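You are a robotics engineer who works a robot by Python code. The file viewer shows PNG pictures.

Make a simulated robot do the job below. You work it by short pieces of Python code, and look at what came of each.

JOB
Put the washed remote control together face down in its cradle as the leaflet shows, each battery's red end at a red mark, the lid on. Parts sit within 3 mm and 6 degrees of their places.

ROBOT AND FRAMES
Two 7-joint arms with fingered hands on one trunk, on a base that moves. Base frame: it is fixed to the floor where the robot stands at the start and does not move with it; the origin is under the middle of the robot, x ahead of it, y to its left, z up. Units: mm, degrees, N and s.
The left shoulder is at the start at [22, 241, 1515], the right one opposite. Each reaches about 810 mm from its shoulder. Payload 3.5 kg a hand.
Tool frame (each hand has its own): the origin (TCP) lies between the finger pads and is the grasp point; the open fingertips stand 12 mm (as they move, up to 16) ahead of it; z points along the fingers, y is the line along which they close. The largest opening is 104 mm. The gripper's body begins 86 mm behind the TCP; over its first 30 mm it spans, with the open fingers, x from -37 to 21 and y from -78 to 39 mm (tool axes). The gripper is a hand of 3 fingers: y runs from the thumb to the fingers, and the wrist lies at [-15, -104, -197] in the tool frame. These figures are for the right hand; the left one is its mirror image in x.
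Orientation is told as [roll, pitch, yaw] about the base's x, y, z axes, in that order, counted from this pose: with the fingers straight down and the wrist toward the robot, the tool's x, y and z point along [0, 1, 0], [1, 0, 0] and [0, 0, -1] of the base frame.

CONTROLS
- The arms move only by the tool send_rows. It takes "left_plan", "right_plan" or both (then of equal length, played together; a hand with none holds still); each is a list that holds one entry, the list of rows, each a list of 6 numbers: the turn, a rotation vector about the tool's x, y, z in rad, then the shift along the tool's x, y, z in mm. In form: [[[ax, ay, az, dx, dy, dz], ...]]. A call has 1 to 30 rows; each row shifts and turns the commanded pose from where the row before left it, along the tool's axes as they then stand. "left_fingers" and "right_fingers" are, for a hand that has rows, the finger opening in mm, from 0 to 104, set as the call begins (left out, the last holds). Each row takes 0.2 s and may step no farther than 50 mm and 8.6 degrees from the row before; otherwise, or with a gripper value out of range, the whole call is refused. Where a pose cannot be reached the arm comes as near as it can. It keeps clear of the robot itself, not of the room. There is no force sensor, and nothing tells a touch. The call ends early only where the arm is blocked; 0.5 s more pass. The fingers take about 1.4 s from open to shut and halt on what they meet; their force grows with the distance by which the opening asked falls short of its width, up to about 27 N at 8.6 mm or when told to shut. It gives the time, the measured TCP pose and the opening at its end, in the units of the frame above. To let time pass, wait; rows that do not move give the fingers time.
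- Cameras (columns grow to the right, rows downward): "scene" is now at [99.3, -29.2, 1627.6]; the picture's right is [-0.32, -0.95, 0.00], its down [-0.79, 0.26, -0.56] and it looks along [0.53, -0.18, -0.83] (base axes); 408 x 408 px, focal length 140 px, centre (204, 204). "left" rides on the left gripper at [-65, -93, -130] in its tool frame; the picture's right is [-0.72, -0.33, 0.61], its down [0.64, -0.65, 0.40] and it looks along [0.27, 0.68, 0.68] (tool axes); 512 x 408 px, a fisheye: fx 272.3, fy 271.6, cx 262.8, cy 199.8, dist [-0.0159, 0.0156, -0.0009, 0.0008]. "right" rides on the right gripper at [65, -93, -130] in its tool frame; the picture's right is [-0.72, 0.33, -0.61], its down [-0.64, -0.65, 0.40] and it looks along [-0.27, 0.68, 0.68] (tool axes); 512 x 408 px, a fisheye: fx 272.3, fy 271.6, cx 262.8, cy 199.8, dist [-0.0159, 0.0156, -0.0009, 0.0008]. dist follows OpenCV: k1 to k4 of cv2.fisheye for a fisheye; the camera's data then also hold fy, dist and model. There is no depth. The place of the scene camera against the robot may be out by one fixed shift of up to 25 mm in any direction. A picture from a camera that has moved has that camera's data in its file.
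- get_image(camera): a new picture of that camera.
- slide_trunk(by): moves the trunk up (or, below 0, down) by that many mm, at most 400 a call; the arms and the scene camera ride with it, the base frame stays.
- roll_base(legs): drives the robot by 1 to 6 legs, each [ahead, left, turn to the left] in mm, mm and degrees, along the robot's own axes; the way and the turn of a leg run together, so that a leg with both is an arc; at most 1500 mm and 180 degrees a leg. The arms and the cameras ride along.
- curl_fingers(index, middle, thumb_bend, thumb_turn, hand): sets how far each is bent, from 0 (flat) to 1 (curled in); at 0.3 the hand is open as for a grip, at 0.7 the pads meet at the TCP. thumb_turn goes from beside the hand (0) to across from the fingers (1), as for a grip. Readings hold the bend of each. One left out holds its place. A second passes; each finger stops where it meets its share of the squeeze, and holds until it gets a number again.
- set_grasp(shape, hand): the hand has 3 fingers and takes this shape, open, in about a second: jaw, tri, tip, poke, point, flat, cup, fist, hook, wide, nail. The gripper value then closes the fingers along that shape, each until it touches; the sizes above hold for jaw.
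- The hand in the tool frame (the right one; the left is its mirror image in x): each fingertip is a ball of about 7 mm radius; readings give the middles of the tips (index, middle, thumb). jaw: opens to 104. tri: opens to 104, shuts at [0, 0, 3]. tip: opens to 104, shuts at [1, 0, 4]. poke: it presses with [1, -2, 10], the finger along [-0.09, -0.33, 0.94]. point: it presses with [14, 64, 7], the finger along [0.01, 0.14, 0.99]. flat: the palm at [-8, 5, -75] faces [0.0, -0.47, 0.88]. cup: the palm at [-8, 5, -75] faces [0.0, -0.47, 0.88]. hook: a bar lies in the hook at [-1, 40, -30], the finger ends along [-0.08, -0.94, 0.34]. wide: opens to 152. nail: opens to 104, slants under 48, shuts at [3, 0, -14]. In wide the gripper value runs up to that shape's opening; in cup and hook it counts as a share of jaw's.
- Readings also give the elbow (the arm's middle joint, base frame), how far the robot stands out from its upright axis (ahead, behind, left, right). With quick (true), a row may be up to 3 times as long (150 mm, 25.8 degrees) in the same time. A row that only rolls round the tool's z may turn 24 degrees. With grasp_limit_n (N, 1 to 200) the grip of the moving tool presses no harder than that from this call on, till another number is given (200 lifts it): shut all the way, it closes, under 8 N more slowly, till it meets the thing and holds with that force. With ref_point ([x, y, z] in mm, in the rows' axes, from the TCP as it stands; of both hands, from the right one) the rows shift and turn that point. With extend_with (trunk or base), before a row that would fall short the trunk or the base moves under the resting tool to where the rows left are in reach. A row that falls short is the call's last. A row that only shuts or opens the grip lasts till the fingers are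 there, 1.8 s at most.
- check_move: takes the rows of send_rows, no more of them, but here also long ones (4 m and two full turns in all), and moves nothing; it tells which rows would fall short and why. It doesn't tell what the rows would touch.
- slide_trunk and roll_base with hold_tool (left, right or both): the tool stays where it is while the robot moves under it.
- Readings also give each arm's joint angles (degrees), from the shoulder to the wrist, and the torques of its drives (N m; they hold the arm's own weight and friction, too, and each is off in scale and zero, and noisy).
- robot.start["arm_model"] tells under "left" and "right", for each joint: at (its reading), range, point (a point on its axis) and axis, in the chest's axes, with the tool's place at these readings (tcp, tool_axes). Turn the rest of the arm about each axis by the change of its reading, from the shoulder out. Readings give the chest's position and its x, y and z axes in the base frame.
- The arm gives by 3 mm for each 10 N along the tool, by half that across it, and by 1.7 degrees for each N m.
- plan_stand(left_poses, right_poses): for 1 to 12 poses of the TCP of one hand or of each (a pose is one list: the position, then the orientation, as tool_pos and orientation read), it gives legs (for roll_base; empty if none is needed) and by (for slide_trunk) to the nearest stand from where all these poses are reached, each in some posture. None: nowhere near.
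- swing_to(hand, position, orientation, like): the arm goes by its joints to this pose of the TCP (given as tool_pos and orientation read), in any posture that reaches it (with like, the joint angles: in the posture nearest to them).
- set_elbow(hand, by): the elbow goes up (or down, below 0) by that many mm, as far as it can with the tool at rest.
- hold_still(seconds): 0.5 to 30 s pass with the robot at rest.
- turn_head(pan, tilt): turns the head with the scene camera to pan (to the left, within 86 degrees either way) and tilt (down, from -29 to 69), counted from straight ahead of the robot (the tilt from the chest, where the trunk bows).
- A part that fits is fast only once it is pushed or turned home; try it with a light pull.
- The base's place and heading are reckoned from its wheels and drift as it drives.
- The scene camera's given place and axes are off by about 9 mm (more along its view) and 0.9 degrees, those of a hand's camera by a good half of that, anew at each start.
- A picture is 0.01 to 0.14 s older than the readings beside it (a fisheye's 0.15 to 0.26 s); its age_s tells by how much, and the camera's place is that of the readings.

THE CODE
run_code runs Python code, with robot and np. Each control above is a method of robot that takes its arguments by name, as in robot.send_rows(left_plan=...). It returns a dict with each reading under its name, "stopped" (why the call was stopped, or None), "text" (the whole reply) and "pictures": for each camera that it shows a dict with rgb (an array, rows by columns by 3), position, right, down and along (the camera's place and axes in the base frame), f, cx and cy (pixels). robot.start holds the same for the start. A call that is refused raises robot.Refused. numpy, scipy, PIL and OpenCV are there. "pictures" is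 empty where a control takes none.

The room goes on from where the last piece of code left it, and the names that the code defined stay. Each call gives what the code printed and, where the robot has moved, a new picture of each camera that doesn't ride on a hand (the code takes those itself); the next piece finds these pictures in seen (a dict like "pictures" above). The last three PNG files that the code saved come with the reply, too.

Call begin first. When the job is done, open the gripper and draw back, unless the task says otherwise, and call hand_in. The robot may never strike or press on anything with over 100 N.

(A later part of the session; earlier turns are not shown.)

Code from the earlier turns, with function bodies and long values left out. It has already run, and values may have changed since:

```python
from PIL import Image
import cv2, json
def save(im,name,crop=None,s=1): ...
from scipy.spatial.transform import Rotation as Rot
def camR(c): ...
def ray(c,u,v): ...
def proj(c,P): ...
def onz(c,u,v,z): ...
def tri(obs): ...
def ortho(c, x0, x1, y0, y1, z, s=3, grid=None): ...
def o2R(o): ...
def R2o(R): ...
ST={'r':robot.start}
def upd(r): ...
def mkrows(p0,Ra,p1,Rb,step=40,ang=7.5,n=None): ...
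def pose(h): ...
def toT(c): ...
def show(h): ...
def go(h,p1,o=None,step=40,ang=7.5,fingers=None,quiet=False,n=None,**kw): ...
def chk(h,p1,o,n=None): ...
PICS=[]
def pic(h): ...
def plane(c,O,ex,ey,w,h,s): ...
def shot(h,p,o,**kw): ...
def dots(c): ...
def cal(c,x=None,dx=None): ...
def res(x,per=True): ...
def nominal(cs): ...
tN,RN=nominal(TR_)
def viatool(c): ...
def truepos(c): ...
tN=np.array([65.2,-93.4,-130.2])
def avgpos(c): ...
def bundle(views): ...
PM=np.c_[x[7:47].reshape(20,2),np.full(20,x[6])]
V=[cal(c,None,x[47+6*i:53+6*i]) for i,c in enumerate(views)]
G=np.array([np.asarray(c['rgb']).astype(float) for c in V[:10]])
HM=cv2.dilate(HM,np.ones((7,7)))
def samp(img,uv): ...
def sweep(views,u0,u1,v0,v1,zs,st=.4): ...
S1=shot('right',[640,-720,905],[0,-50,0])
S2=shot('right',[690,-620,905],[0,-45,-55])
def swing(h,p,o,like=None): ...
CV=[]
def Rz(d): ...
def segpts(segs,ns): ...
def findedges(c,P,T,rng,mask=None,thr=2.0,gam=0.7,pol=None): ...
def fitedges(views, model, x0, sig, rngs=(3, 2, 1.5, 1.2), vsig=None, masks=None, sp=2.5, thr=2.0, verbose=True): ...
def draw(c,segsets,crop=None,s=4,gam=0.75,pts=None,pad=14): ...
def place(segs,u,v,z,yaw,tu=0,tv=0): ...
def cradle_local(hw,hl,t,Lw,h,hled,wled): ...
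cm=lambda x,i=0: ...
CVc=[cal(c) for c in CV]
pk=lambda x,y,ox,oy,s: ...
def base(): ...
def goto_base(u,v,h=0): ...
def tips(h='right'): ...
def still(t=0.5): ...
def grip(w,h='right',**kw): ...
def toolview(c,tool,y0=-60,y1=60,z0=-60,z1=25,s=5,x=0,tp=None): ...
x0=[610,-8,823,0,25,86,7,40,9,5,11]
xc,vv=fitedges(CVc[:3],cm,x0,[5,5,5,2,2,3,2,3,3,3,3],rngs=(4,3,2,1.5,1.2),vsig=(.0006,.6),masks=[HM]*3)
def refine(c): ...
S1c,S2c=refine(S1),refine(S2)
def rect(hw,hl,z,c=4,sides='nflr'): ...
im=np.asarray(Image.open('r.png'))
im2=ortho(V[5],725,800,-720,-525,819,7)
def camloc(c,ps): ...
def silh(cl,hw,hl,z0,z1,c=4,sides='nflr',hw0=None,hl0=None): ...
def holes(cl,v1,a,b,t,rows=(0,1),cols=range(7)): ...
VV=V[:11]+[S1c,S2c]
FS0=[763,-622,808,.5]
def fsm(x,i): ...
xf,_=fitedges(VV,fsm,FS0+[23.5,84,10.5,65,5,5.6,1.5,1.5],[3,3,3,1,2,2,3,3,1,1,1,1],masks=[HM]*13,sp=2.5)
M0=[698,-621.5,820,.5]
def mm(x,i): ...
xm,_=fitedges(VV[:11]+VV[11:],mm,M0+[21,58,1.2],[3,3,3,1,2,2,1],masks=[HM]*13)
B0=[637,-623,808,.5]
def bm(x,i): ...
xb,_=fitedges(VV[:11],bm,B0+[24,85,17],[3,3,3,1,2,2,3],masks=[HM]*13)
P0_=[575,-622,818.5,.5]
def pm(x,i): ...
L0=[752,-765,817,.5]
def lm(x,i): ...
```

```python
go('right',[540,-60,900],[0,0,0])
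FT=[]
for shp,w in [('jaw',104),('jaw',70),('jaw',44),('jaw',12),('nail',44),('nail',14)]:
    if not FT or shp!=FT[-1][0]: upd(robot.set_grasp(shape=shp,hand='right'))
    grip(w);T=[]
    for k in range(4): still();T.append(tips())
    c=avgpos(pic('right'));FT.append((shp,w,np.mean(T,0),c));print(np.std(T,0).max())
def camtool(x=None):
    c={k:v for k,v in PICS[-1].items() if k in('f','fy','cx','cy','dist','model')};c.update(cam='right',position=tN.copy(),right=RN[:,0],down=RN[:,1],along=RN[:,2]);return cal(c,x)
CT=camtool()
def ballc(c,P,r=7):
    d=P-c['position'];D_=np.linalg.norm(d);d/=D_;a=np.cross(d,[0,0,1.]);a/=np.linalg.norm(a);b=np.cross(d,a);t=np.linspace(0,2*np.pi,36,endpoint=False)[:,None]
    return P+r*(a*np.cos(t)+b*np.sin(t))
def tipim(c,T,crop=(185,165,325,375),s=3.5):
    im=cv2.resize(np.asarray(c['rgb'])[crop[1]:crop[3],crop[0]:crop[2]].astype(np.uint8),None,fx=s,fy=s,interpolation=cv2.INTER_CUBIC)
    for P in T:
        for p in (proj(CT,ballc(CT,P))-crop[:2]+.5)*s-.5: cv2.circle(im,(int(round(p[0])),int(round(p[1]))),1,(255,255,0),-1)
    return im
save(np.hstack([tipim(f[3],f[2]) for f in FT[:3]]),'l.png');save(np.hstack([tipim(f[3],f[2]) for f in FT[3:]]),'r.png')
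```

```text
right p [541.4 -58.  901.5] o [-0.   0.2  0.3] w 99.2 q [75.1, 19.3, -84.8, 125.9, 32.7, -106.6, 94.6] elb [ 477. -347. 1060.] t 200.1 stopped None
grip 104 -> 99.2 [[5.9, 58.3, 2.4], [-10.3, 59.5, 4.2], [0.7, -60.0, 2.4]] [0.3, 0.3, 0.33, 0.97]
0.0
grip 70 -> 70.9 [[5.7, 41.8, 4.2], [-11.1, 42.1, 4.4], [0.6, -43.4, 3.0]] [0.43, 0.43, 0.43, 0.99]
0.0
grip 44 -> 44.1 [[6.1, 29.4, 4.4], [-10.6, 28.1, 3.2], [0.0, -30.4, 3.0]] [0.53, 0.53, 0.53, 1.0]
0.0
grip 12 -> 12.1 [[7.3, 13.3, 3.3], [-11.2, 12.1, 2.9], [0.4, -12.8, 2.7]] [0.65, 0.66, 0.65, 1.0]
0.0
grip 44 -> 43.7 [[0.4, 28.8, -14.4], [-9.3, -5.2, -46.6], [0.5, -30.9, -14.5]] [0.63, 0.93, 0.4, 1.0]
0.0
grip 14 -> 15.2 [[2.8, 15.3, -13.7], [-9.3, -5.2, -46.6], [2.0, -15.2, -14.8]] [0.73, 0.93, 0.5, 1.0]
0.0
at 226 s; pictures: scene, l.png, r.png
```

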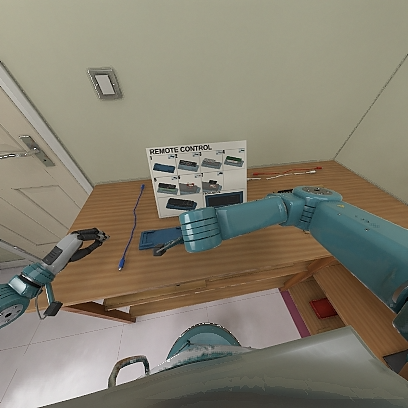

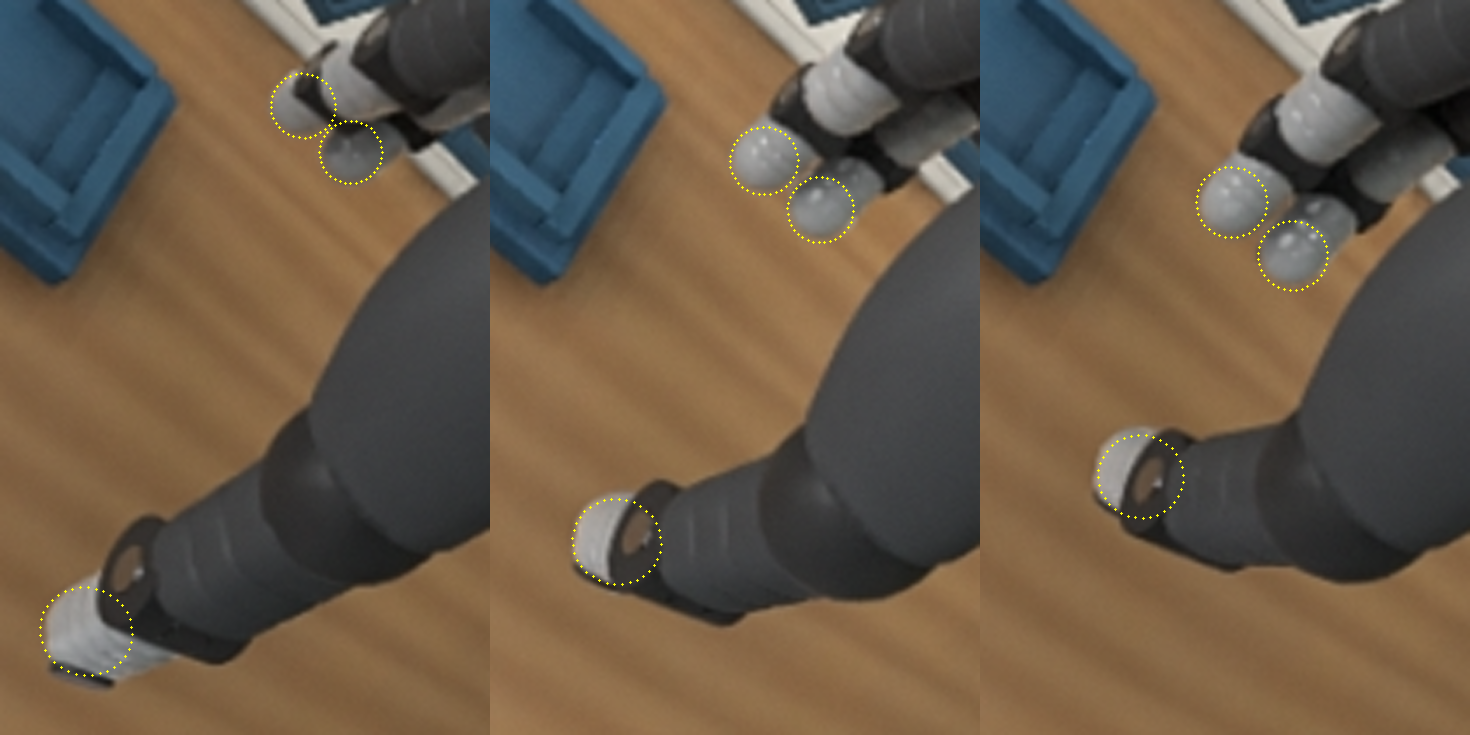

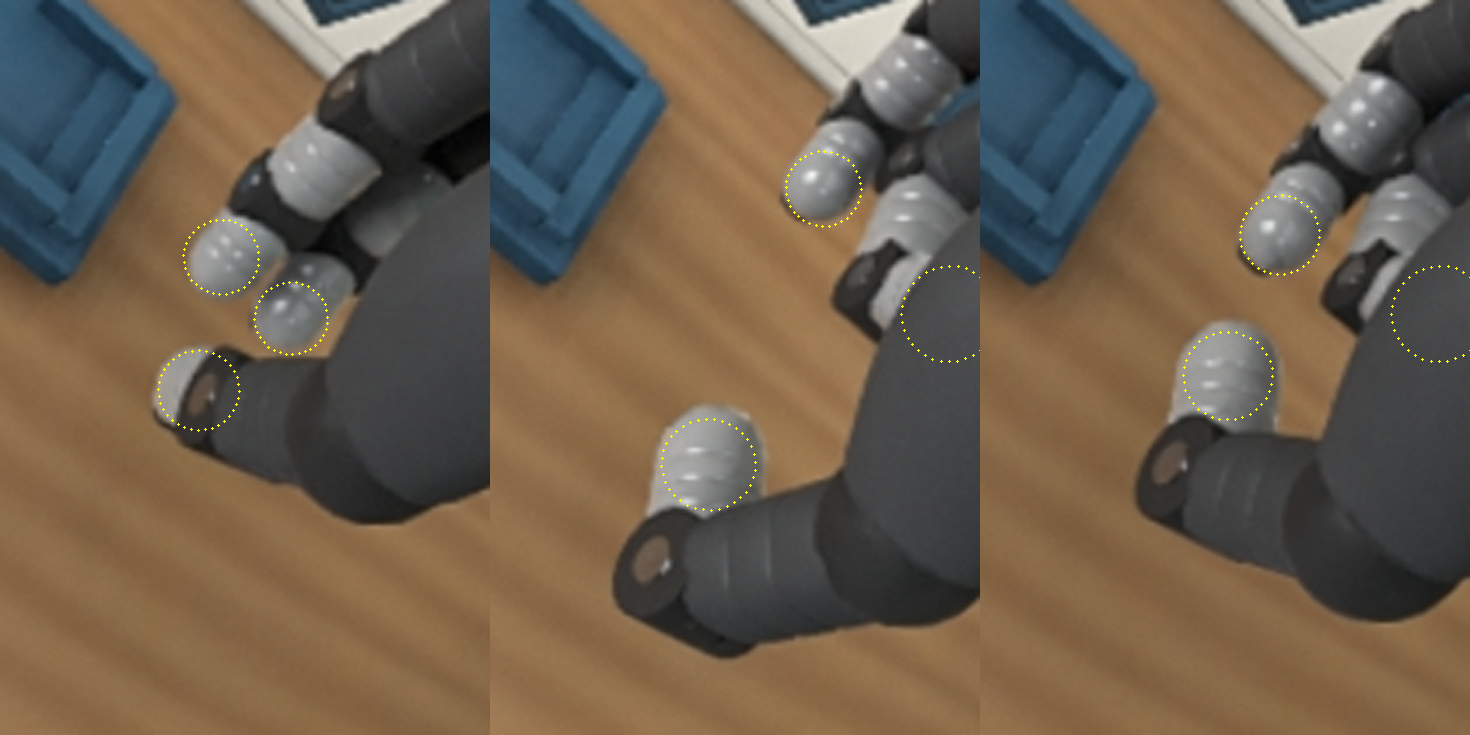

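```python
upd(robot.set_grasp(shape='jaw',hand='right'))
CRD=xc[4:].copy()
def mkmask(w=44):
    return HM
def fitcradle(c,x0,mask=None,rngs=(6,4,2.5,1.5,1.2),segs=None):
    loc=cradle_local(*CRD) if segs is None else segs
    x,_=fitedges([c],lambda x,i:place(loc,*x),x0,[6,6,3,2],rngs=rngs,masks=[mask]);return x
c=cal(avgpos(shot('right',[630,-40,890],[0,0,0],fingers=84)))
save(ortho(c,560,680,-70,160,822.5,4,20),'s.png')
CR=fitcradle(c,[614,48,822.5,0],HM)
save(draw(c,[place(cradle_local(*CRD),*CR)],s=4),'r.png')
```

```text
right p [630.2 -40.5 888.3] o [-0.3  0.2  0.3] w 82.4 q [77.2, 15.9, -83.2, 104.9, 33.3, -92.9, 83.8] elb [ 485. -331. 1070.] t 228.0 stopped None
fit [617.22  48.93 822.92  -0.25] sd [0.04 0.03 0.08 0.02] n/med [(181, 0.07)]
at 229 s; pictures: scene, s.png, r.png
```

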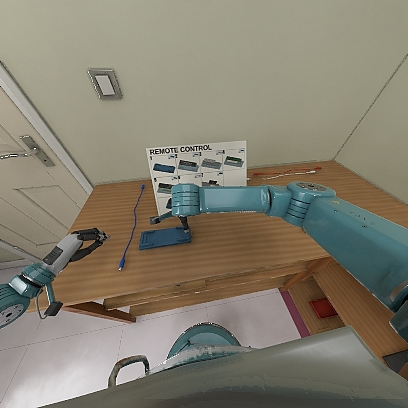

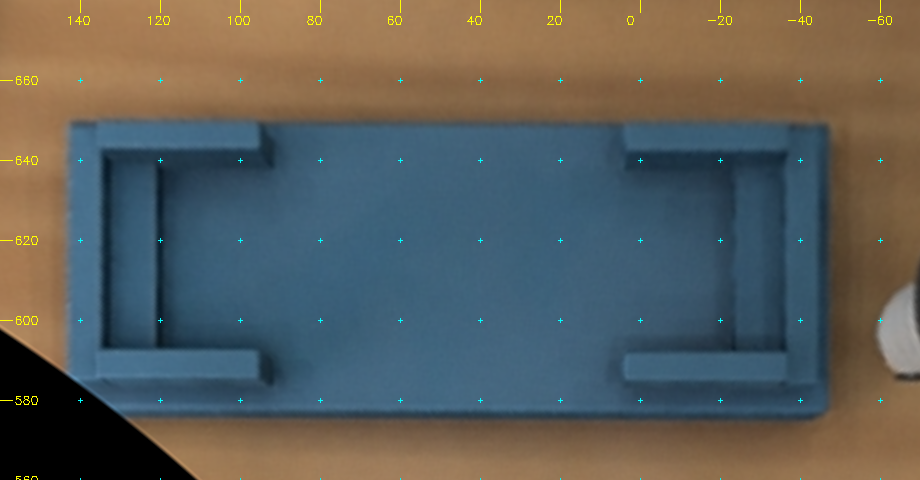

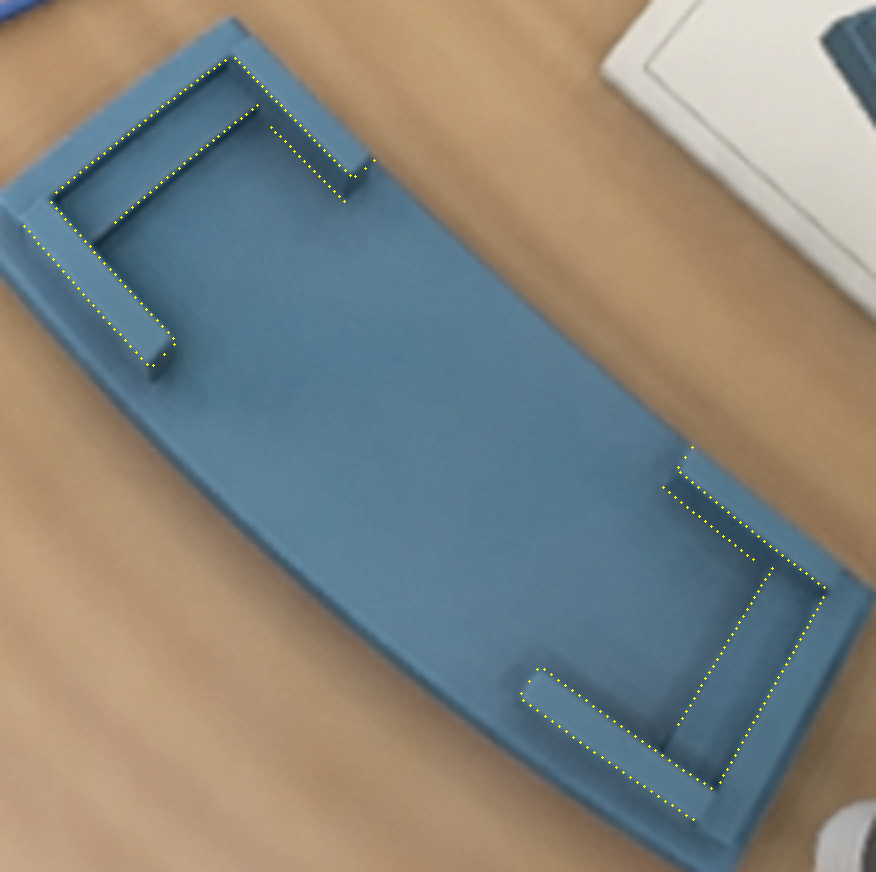

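```python
def tcp(c):
    Rr=camR(c)@camR(CT).T;return c['position']-Rr@CT['position'],Rr
def look(h='right',t=.5):
    still(t);return cal(avgpos(pic(h)))
def rel(d,Rb=None,h='right',step=10,ang=3,Rc=None,fingers=None,n=None,**kw):
    # shift by d (table frame); optionally turn to Rb
    Rr=pose(h)[1] if Rc is None else Rc
    rows=mkrows(np.zeros(3),Rr,np.array(d,float),Rr if Rb is None else Rb,step,ang,n)
    for i in range(0,len(rows),30):
        a={h+'_plan':[rows[i:i+30]]}
        if fingers is not None: a[h+'_fingers']=fingers
        r=upd(robot.send_rows(**a,**kw))
        if r['stopped'] or 'out of reach' in r['text']: show(h);break
    return r
def moveto(c,p,o,**kw):
    p0,Rr=tcp(c);Rb=o if np.ndim(o)==2 else o2R(o);return rel(np.array(p)-p0,Rb,Rc=Rr,**kw)
def handmask(T,ext=3):
    m=np.zeros((408,512),np.uint8)
    cv2.fillPoly(m,[np.array([(270,275),(285,230),(300,160),(330,135),(380,135),(512,195),(512,408),(440,408),(380,350),(370,300),(310,340),(270,320)])],1)
    for P,base_,r in zip(T,[(310,175),(325,195),(290,290)],(7,7,8.5)):
        pts=np.vstack([proj(CT,ballc(CT,P,r)),proj(CT,ballc(CT,P+[0,np.sign(P[1])*9,-19],r+2)),np.array(base_)+np.array([(-18,0),(18,0),(0,-22),(0,22)])])
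        cv2.fillConvexPoly(m,cv2.convexHull(pts.astype(np.int32)),1)
    m=cv2.dilate(m,np.ones((2*ext+1,2*ext+1)));m|=EDGE;return m
EDGE=cv2.dilate((G.max((0,3))<12).astype(np.uint8),np.ones((7,7)))
moveto(c,[CR[0],CR[1]-63,850],[0,0,CR[3]])
c=look();CR=fitcradle(c,CR,handmask(tips()));print(tcp(c)[0],R2o(tcp(c)[1]))
moveto(c,[CR[0],CR[1]-63,826],[0,0,CR[3]],step=6)
c=look();CR=fitcradle(c,CR,handmask(tips()));print(tcp(c)[0],R2o(tcp(c)[1]),tips())
save(draw(c,[place(cradle_local(*CRD),*CR)],crop=(0,0,360,408),s=2.5),'r.png')
cl=avgpos(pic('left'));save(cl,'l.png',(312,60,512,300),4)
```

```text
fit [616.61  50.19 822.37  -0.18] sd [0.04 0.04 0.07 0.03] n/med [(154, 0.1)]
[615.25317023 -12.43778102 849.37889605] [ 0.31930391  0.02067489 -0.25283657]
fit [617.17  48.89 822.69  -0.12] sd [0.06 0.05 0.09 0.03] n/med [(135, 0.16)]
[617.66458344 -13.47338279 826.15599794] [ 0.19064961 -0.08545544 -0.231959  ] [[  6.2  49.3   4.3]
 [-10.8  48.9   4.5]
 [  0.2 -49.9   3.5]]
at 232 s; pictures: scene, r.png, l.png
```

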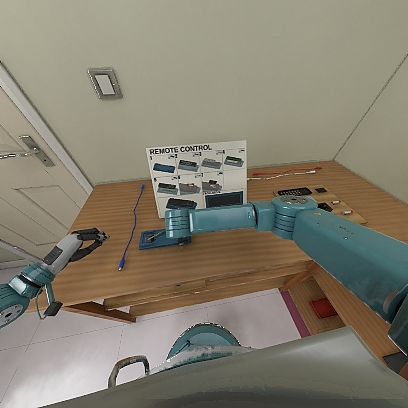

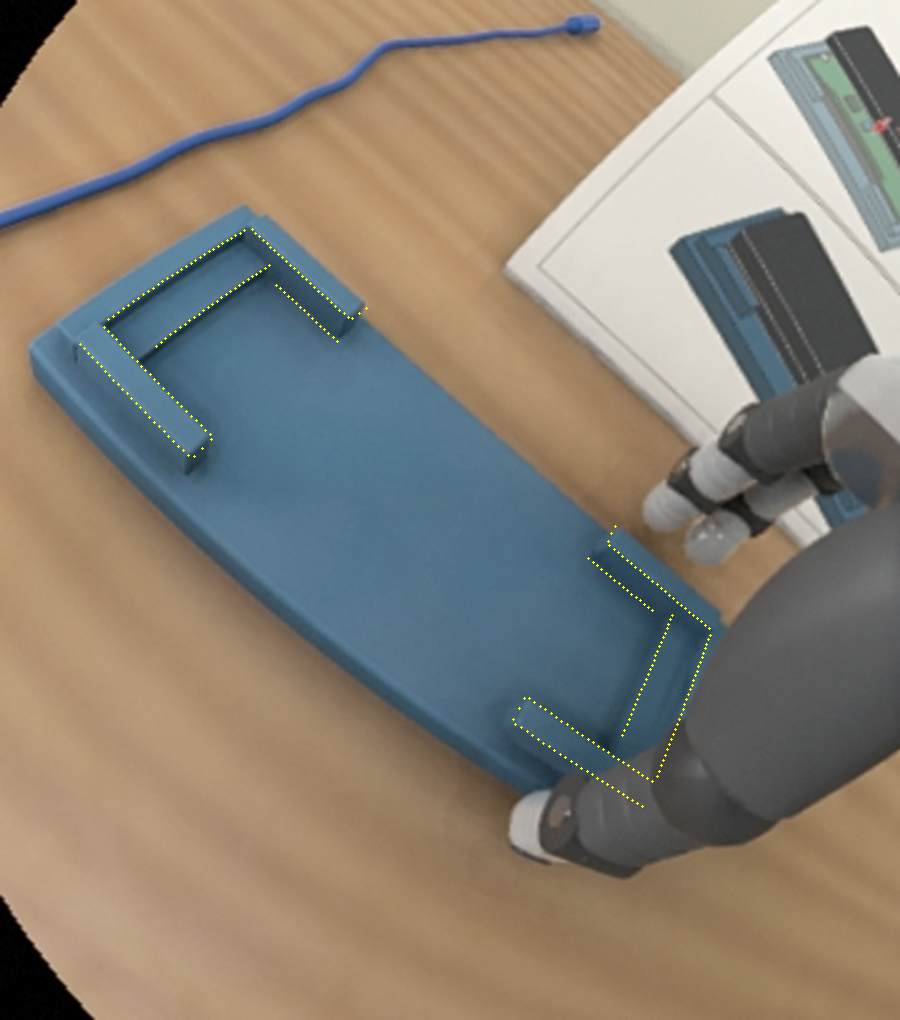

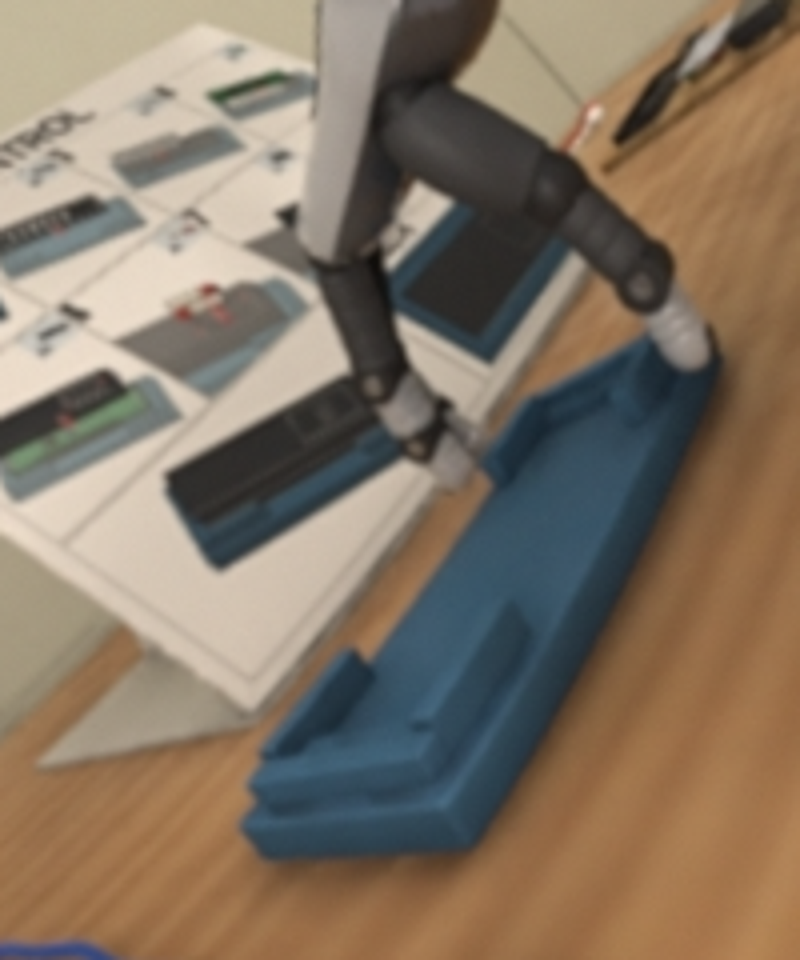

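```python
grip(0,grasp_limit_n=6);still(1);print(ST['r']['right_width'],tips())
c=look();CR=fitcradle(c,CR,handmask(tips()));print(tcp(c)[0],ST['r']['right_joint torques'])
rel([0,-4,0],step=1)
c=look();CR=fitcradle(c,CR,handmask(tips()));print(tcp(c)[0],tips(),ST['r']['right_joint torques'])
save(draw(c,[place(cradle_local(*CRD),*CR)],crop=(0,0,360,408),s=2.5),'r.png')
```

```text
grip 0 -> 58.8 [[5.9, 35.0, 4.5], [-12.0, 36.0, 3.9], [-0.6, -40.5, 2.9]] [0.48, 0.48, 0.47, 0.99]
58.8 [[  5.9  35.    4.5]
 [-12.   36.    3.9]
 [ -0.6 -40.5   2.9]]
fit [616.92  48.8  822.86  -0.13] sd [0.07 0.06 0.1  0.03] n/med [(127, 0.11)]
[617.58375106 -13.47308752 826.46559117] [11.18, -1.25, 4.85, 1.4, -0.64, -0.05, 0.2]
fit [616.99  50.3  822.41  -0.3 ] sd [0.06 0.05 0.08 0.03] n/med [(125, 0.16)]
[616.83991452 -13.69479136 826.38397095] [[  7.5  35.4   3.9]
 [-12.   36.    3.9]
 [  1.3 -38.1   2.9]] [11.02, 0.21, 4.28, 1.09, -0.43, -0.98, 0.05]
at 237 s; pictures: scene, r.png
```

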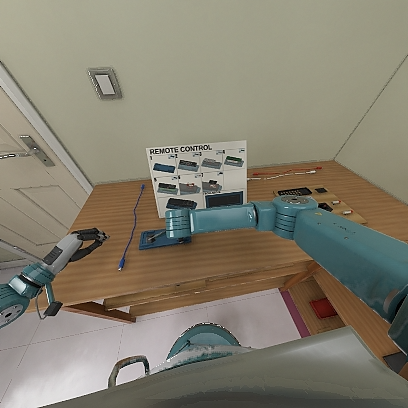

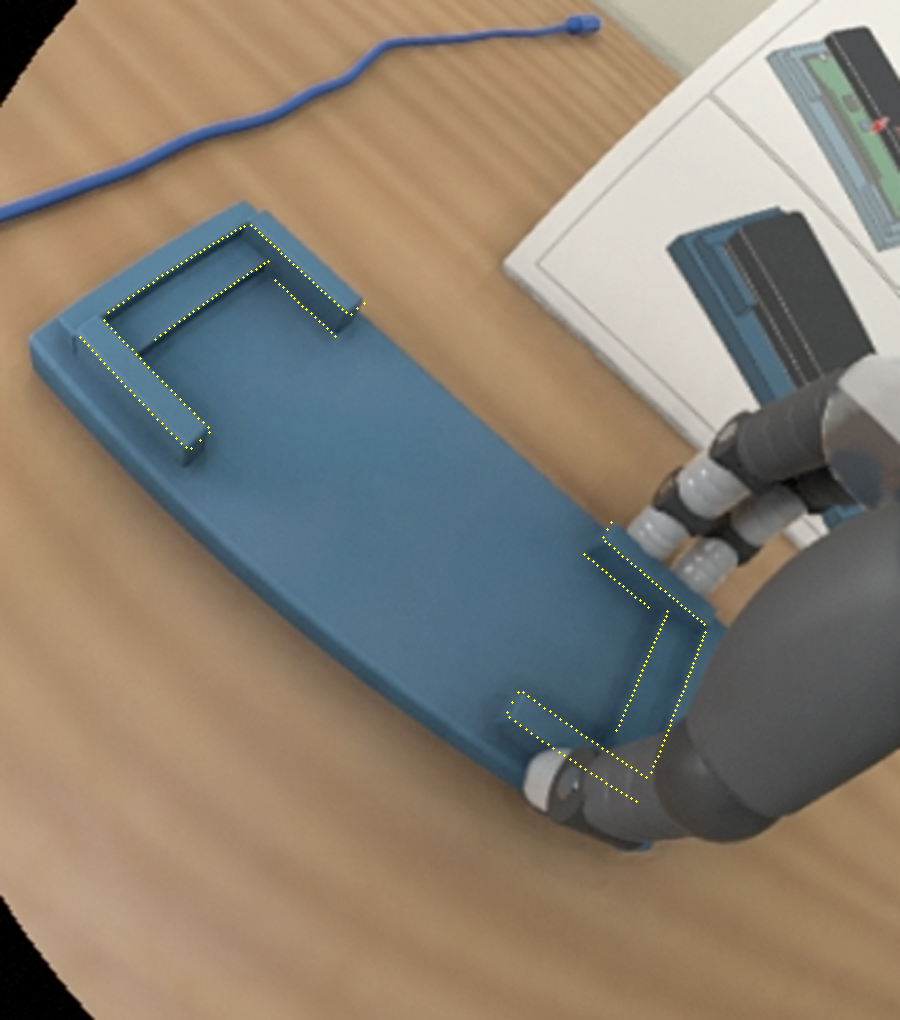

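```python
rel([0,3.5,0],step=1)
c=look();CR=fitcradle(c,CR,handmask(tips()));p,Rr=tcp(c);print(p,tips(),ST['r']['right_joint torques'],ST['r']['right_width'])
TW=tips()@Rr.T+p;print(TW)
cl=cal(avgpos(pic('left')))
save(draw(cl,[place(cradle_local(*CRD),*CR)],crop=(352,60,512,300),s=5,pts=TW),'l.png')
cg,clg=c,cl
grip(84,grasp_limit_n=200)
rel([0,0,60],step=15)
```

```text
fit [617.68  49.69 822.57  -0.37] sd [0.06 0.05 0.09 0.03] n/med [(122, 0.11)]
[617.09046836 -13.72181441 826.60751643] [[  6.4  36.3   4.4]
 [-10.9  36.4   4.5]
 [  0.2 -39.    3.1]] [12.02, -1.72, 5.33, 1.9, -0.7, -0.33, 0.16] 59.4
[[653.42501054  -7.57821173 822.1218708 ]
 [653.40869245 -24.87910745 822.06596546]
 [578.08487916 -13.26693375 823.58104815]]
grip 84 -> 85.1 [[6.0, 49.2, 3.8], [-11.1, 49.6, 4.4], [0.7, -50.2, 2.9]] [0.38, 0.37, 0.37, 0.98]
at 242 s; pictures: scene, l.png
```

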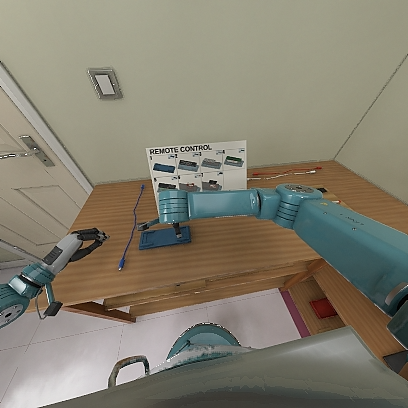

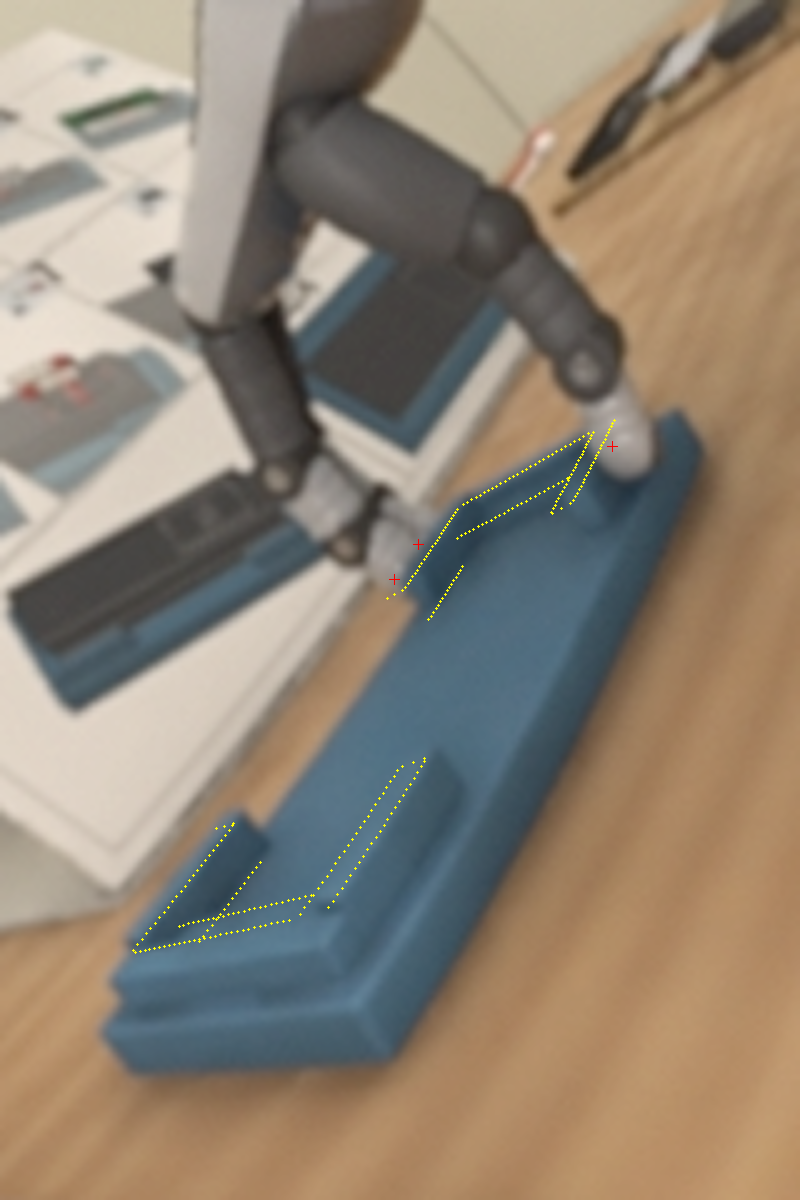

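```python
c7=look()
views=[cal(CV[0]),cal(CV[1]),cal(CV[2])];_,views=fitedges(views,lambda x,i:place(cradle_local(*CRD),*xc[:4]),[0],[1],vsig=(.0006,1.5),masks=[HM]*3,rngs=(2,1.5,1.2))
def shiftcam(c,ps):
    # express the camera in the frame of a part at pose ps
    d=dict(c);Rm=Rz(ps[3]);d['position']=Rm.T@(c['position']-np.array(ps[:3]))
    for k in('right','down','along'): d[k]=Rm.T@c[k]
    return d
VC=[shiftcam(v,xc) for v in views];MK=[HM]*3
for cc in (cal(CV[3]),cg,c7):
    m=HM if cc['id']==CV[3]['id'] else handmask(np.array([[6,36,4],[-11,36,4],[0,-39,3]]) if cc is cg else tips())
    x=fitcradle(cc,CR,m);VC.append(shiftcam(cc,x));MK.append(m)
def plate(cl,x):
    S=silh(cl,x[0],x[1],x[3],x[2],c=4,sides='nlr',hw0=38,hl0=96)+[((x[0],-40,x[2]),(x[0],35,x[2]))]
    if cl[0]<-45: S+=rect(x[0]-.3,x[1],x[2]-.3,4,'n')
    return S
xpl,_=fitedges(VC,lambda x,i:plate(VC[i]['position'],x),[38,96.5,-9,-19],[3,3,3,3],masks=MK,rngs=(4,3,2,1.5,1.2))
save(draw(VC[4],[plate(VC[4]['position'],xpl),cradle_local(*CRD)],s=3.5),'r.png')
save(draw(VC[2],[plate(VC[2]['position'],xpl),cradle_local(*CRD)],s=4),'l.png')
```

```text
fit [0.] sd [1.] n/med [(182, 0.07), (182, 0.07), (120, 0.1)]
fit [616.71  47.89 822.61  -0.18] sd [0.05 0.04 0.08 0.02] n/med [(181, 0.07)]
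fit [617.69  49.7  822.56  -0.37] sd [0.06 0.05 0.09 0.03] n/med [(123, 0.12)]
fit [616.13  49.33 821.56  -0.24] sd [0.05 0.04 0.09 0.03] n/med [(168, 0.07)]
fit [ 38.32 100.03 -11.67 -22.59] sd [0.01 0.03 0.03 0.07] n/med [(194, 0.09), (221, 0.16), (192, 0.24), (193, 0.07), (172, 0.29), (205, 0.09)]
at 242 s; pictures: scene, r.png, l.png
```

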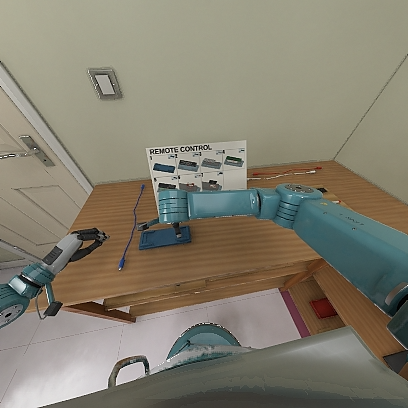

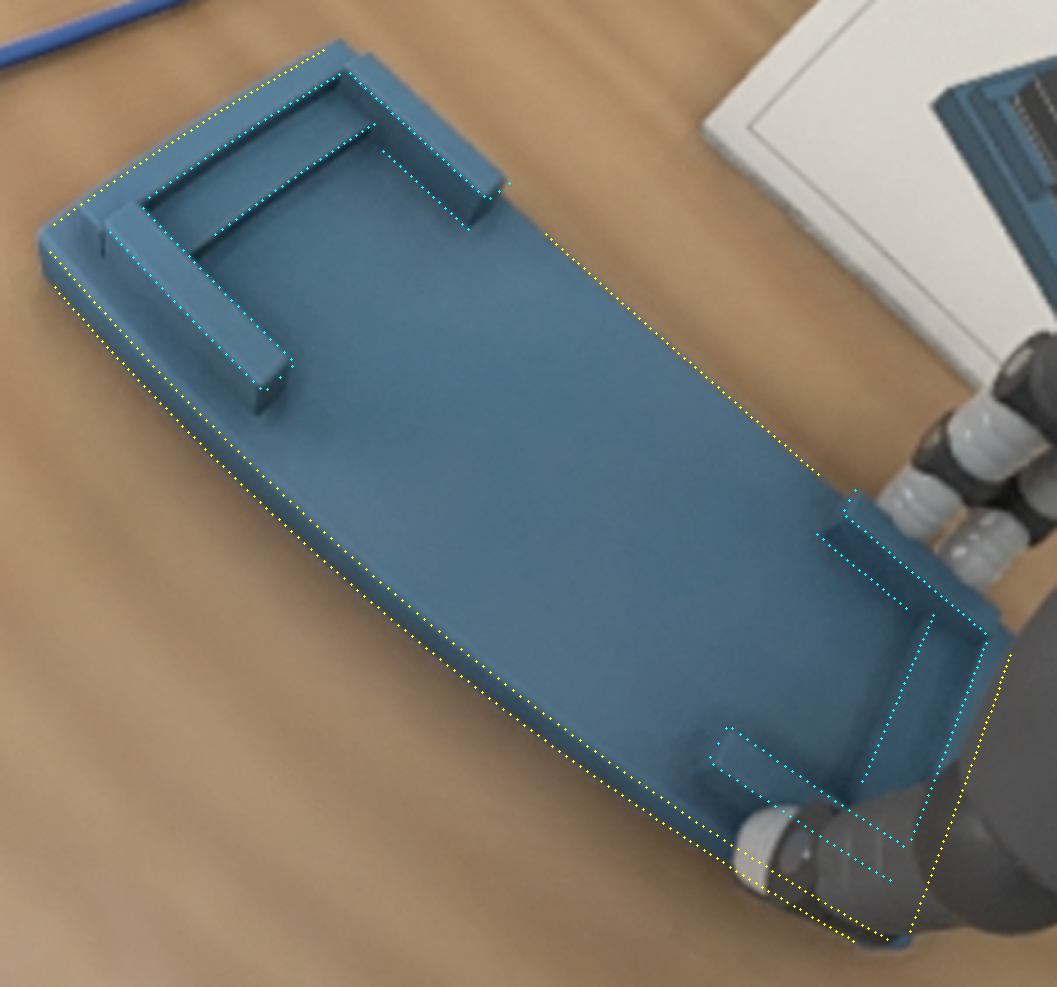

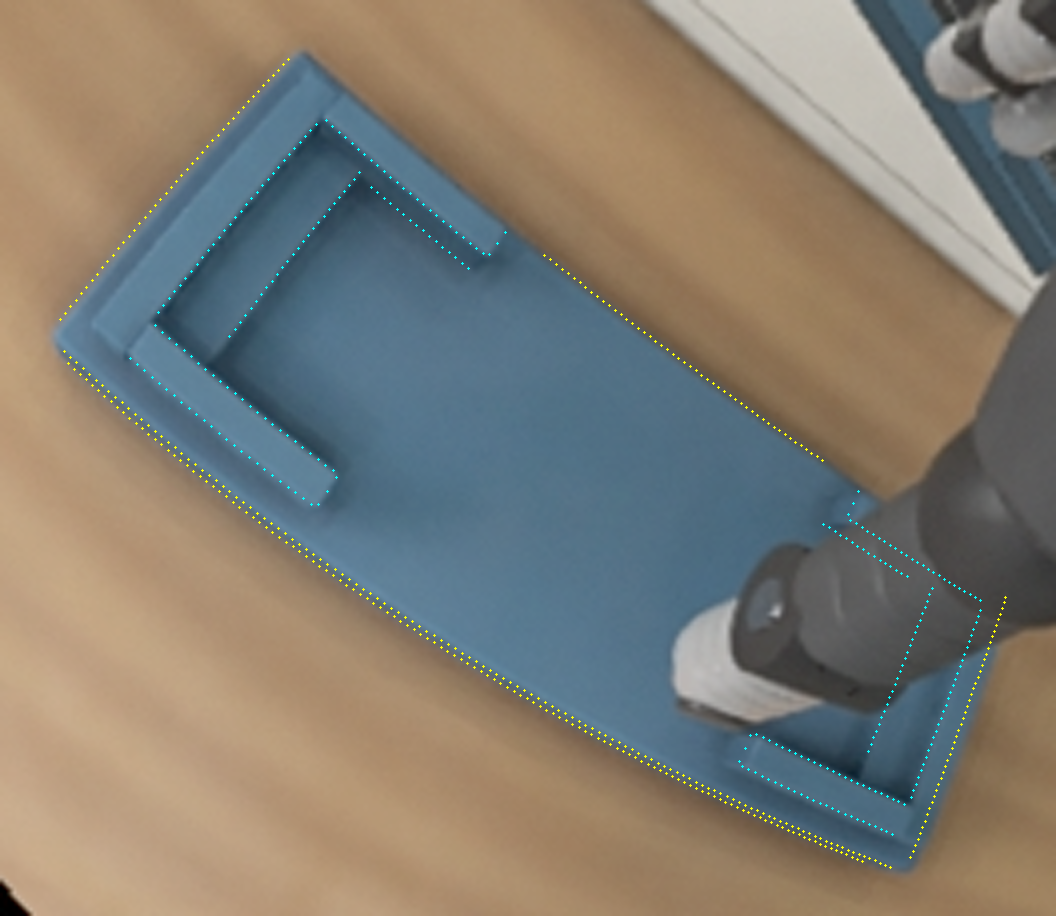

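```python
CL=cradle_local(*CRD)+[((38.3,-40,-11.7),(38.3,35,-11.7)),((-38.3,-95,-22.6),(-38.3,95,-22.6))]
CL=[s_ for s_ in CL if not(abs(s_[0][2]+CRD[4])<1e-6)]
def torq(n=3,h='right'):
    T=[]
    for k in range(n): T.append(upd(robot.hold_still(seconds=.5))[h+'_joint torques'])
    return np.mean(T,0)
moveto(c7,[617,49,832],[0,0,-.2],fingers=42,step=15)
grip(42)
for k in range(9):
    c=look();CR=fitcradle(c,CR,handmask(tips()),rngs=(3,2,1.2),segs=CL);p,Rr=tcp(c)
    h_=p[2]-CR[2]+822.5
    print(k,'z',round(h_,2),'tq',torq(2).round(2),tips()[:,1:].ravel(),R2o(Rr).round(2))
    if h_<821.3: break
    rel([0,0,-4 if h_>829 else -1.3],step=1.5)
rel([0,0,50],step=15)
```

```text
grip 42 -> 41.8 [[5.6, 28.6, 3.7], [-11.6, 28.1, 3.9], [0.0, -28.9, 2.8]] [0.54, 0.53, 0.55, 1.0]
fit [617.03  49.78 823.99  -0.15] sd [0.05 0.03 0.11 0.02] n/med [(190, 0.07)]
0 z 833.12 tq [11.29 -2.56  4.73  1.6  -0.61 -0.04  0.2 ] [ 28.6   3.7  28.1   3.9 -28.9   2.8] [-0.14 -0.05 -0.14]
fit [616.82  49.69 822.43  -0.21] sd [0.04 0.03 0.1  0.02] n/med [(191, 0.08)]
1 z 829.97 tq [11.32 -2.58  4.7   1.6  -0.62 -0.04  0.2 ] [ 28.6   3.7  28.1   3.9 -28.9   2.8] [-0.17  0.02 -0.22]
fit [616.68  50.53 822.26  -0.21] sd [0.05 0.03 0.1  0.02] n/med [(191, 0.08)]
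2 z 825.61 tq [10.59 -2.47  4.14  1.44 -0.43 -0.08  0.2 ] [ 28.6   3.7  27.6   3.8 -29.2   2.7] [-0.11  0.02 -0.15]
fit [616.53  50.85 822.8   -0.19] sd [0.05 0.03 0.1  0.02] n/med [(192, 0.08)]
3 z 825.11 tq [ 9.53 -2.28  3.47  1.16 -0.18 -0.03  0.18] [ 28.9   4.   27.4   3.6 -29.7   3.4] [-0.03 -0.03 -0.13]
fit [617.2   50.18 822.78  -0.22] sd [0.05 0.03 0.12 0.02] n/med [(191, 0.08)]
4 z 825.18 tq [ 7.95 -1.46  2.23  0.63  0.23 -0.28  0.08] [ 27.6   4.5  27.4   3.6 -29.5   2.3] [ 0.41 -0.04 -0.06]
fit [617.16  50.68 822.39  -0.21] sd [0.05 0.03 0.11 0.02] n/med [(193, 0.07)]
5 z 825.19 tq [ 7.02 -1.19  1.27  0.24  0.46 -0.45 -0.06] [ 27.4   4.4  27.2   3.7 -27.9   3.1] [ 0.5  -0.11 -0.22]
fit [616.34  49.92 823.17  -0.24] sd [0.04 0.03 0.1  0.02] n/med [(193, 0.07)]
6 z 825.25 tq [ 6.08 -1.34  0.7   0.47  0.84 -0.48 -0.03] [ 27.4   4.4  27.2   3.7 -28.9   2.7] [ 0.54 -0.25 -0.27]
fit [616.83  50.23 822.76  -0.21] sd [0.04 0.03 0.1  0.02] n/med [(193, 0.08)]
7 z 825.48 tq [ 4.82 -0.68 -0.05  0.37  0.97 -0.48 -0.03] [ 28.3   3.7  27.2   3.7 -28.9   2.7] [ 0.53 -0.09 -0.23]
fit [617.78  50.   822.31  -0.24] sd [0.04 0.03 0.1  0.02] n/med [(195, 0.08)]
8 z 825.28 tq [ 3.32 -1.06 -1.11 -0.09  1.4  -0.48  0.02] [ 28.9   2.7  28.9   4.  -28.9   2.7] [ 0.59 -0.17 -0.08]
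at 266 s; pictures: scene
```

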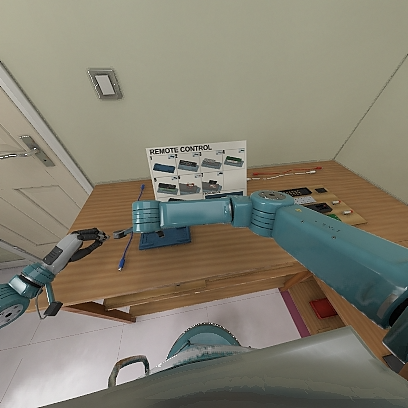

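```python
CT0=dict(CT);CT=dict(CT);CT['position']=CT0['position']+np.array([.83,-1.19,-1.66])
def seg_fs(cl,hol=True):
    S=silh(cl,23.8,84.65,0,9.25,c=5,hw0=24,hl0=85)
    if hol: S+=holes(cl,66.04,4.7,5.16,1.76)
    return S
def seg_mat(cl): return silh(cl,21.0,57.94,-.5,0,c=2)
def seg_pcb(cl): return silh(cl,21.27,81.82,-.3,0,c=2)
def seg_bs(cl): return silh(cl,24,84.9,0,14.8,c=6)
def seg_lid(cl): return silh(cl,15.86,26.72,-1.9,0,c=2)
def fitpart(cs,segf,x0,masks,rngs=(5,3,2,1.5,1.2),sig=None,verbose=True,thr=2.0):
    if isinstance(cs,dict): cs=[cs];masks=[masks]
    locs=[segf(camloc(c,x0)) for c in cs]
    if sig is None: sig=[6,6,3,3,3,3][:len(x0)]
    x,_=fitedges(cs,lambda x,i:place(locs[i],*x),x0,sig,rngs=rngs,masks=masks,verbose=verbose,thr=thr);return x
def segs_of(c,segf,x): return place(segf(camloc(c,x)),*x)
go('right',[640,-250,930],[0,0,0],fingers=56)
goto_base(129,-280)
go('right',[750,-660,890],[0,0,0])
c=look();mk=handmask(tips())
XM=fitpart(c,seg_mat,xm[:4],mk,rngs=(10,6,3,2,1.2));dT=XM[:3]-xm[:3];print('drift',dT)
XF=fitpart(c,seg_fs,np.r_[xf[:3]+dT,XM[3]],mk,rngs=(3,2,1.2))
save(draw(c,[segs_of(c,seg_fs,XF),segs_of(c,seg_mat,XM)],s=4),'r.png')
```

```text
right p [ 639.6 -248.1  930. ] o [ 0.2 -0.1 -0. ] w 54.9 q [77.7, 54.7, -74.9, 122.0, 44.7, -79.0, 67.6] elb [ 390. -506. 1112.] t 267.9 stopped None
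base [ 130.5 -286.9   -0.5] None
right p [ 746.3 -661.9  886.9] o [ 0.2  0.3 -0.1] w 54.9 q [76.9, 56.4, -74.5, 82.2, 60.8, -52.7, 31.0] elb [ 378. -765. 1110.] t 271.5 stopped None
fit [ 699.14 -624.44  820.14    0.4 ] sd [0.04 0.04 0.13 0.04] n/med [(118, 0.04)]
drift [ 1.50199226 -3.06956696 -0.07154393]
fit [ 764.81 -625.45  808.76    0.28] sd [0.09 0.05 0.16 0.04] n/med [(179, 0.07)]
at 272 s; pictures: scene, r.png
```

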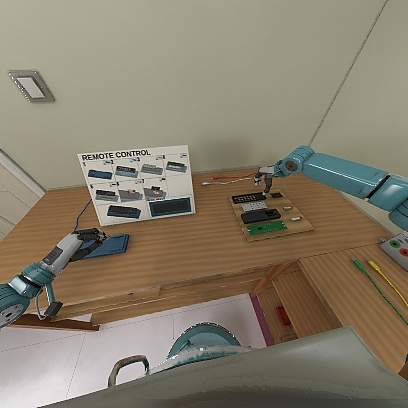

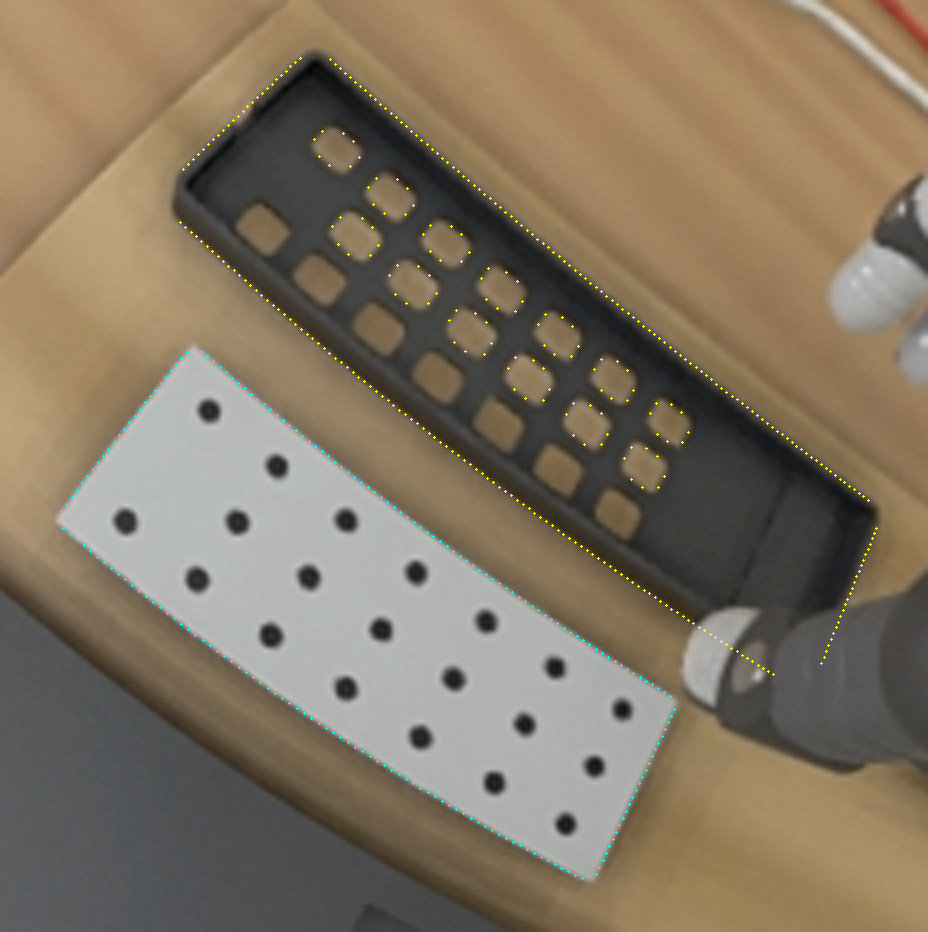

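```python
def compose(A,off): return np.r_[np.array(A[:3])+Rz(A[3])@np.array(off[:3]),A[3]+(off[3] if len(off)>3 else 0)]
def between(A,B): return np.r_[Rz(-A[3])@(np.array(B[:3])-np.array(A[:3])),B[3]-A[3]]
def servo(c,locate,X,off,tol=.6,it=3,step=6,yawoff=0,pr=True):
    # bring the physical TCP to offset 'off' in the frame of the located thing
    for k in range(it):
        tgt=compose(X,off);moveto(c,tgt[:3],[0,0,tgt[3]+yawoff],step=step)
        c=look();X=locate(c,X);p,Rr=tcp(c);e=Rz(-X[3])@(p-compose(X,off)[:3]);eo=R2o(Rr)-[0,0,compose(X,off)[3]+yawoff]
        if pr: print('  err',e.round(2),eo.round(2),'tq',ST['r']['right_joint torques'])
        if np.abs(e).max()<tol and np.abs(eo).max()<.35: break
    return c,X
locmat=lambda c,X:fitpart(c,seg_mat,X,handmask(tips()),rngs=(5,3,1.5,1.2),verbose=False)
F_M=between(xm[:4],xf[:4]);print(F_M)
grip(53)
c,XM=servo(c,locmat,XM,F_M+[1,1,32,0],it=2,step=15)
c,XM=servo(c,locmat,XM,F_M+[1,1,21,0],it=3)
print(between(XM,fitpart(c,seg_fs,compose(XM,F_M),handmask(tips()),rngs=(3,2,1.2))))
save(draw(c,[segs_of(c,seg_fs,compose(XM,F_M)),segs_of(c,seg_mat,XM)],s=4),'r.png')
```

```text
[ 65.84736622  -1.55121364 -11.99015319  -0.0522033 ]
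grip 53 -> 53.8 [[6.2, 34.1, 3.0], [-11.2, 34.0, 3.9], [-0.3, -34.4, 3.3]] [0.49, 0.49, 0.5, 1.0]
  err [1.95 1.62 2.9 ] [ 0.12 -0.26 -0.05] tq [12.26, 3.1, 5.37, 0.82, -0.21, 0.38, 0.2]
  err [-0.33 -0.85  0.58] [-0.32  0.26 -0.02] tq [12.41, 2.37, 5.34, 0.74, -0.25, 0.37, 0.2]
  err [ 0.07  0.34 -0.25] [ 0.08 -0.36 -0.  ] tq [12.27, 3.08, 5.25, 0.72, -0.22, 0.38, 0.22]
  err [ 0.68 -0.53 -0.21] [0.17 0.11 0.01] tq [12.24, 2.85, 5.21, 0.78, -0.23, 0.38, 0.22]
  err [-0.36 -0.51 -0.31] [-0.38  0.25  0.  ] tq [12.5, 2.45, 5.27, 0.59, -0.2, 0.38, 0.2]
fit [ 764.44 -624.71  808.87    0.42] sd [0.08 0.04 0.13 0.04] n/med [(138, 0.11)]
[ 65.41307089  -1.42444333 -10.89051133  -0.04751724]
at 280 s; pictures: scene, r.png
```

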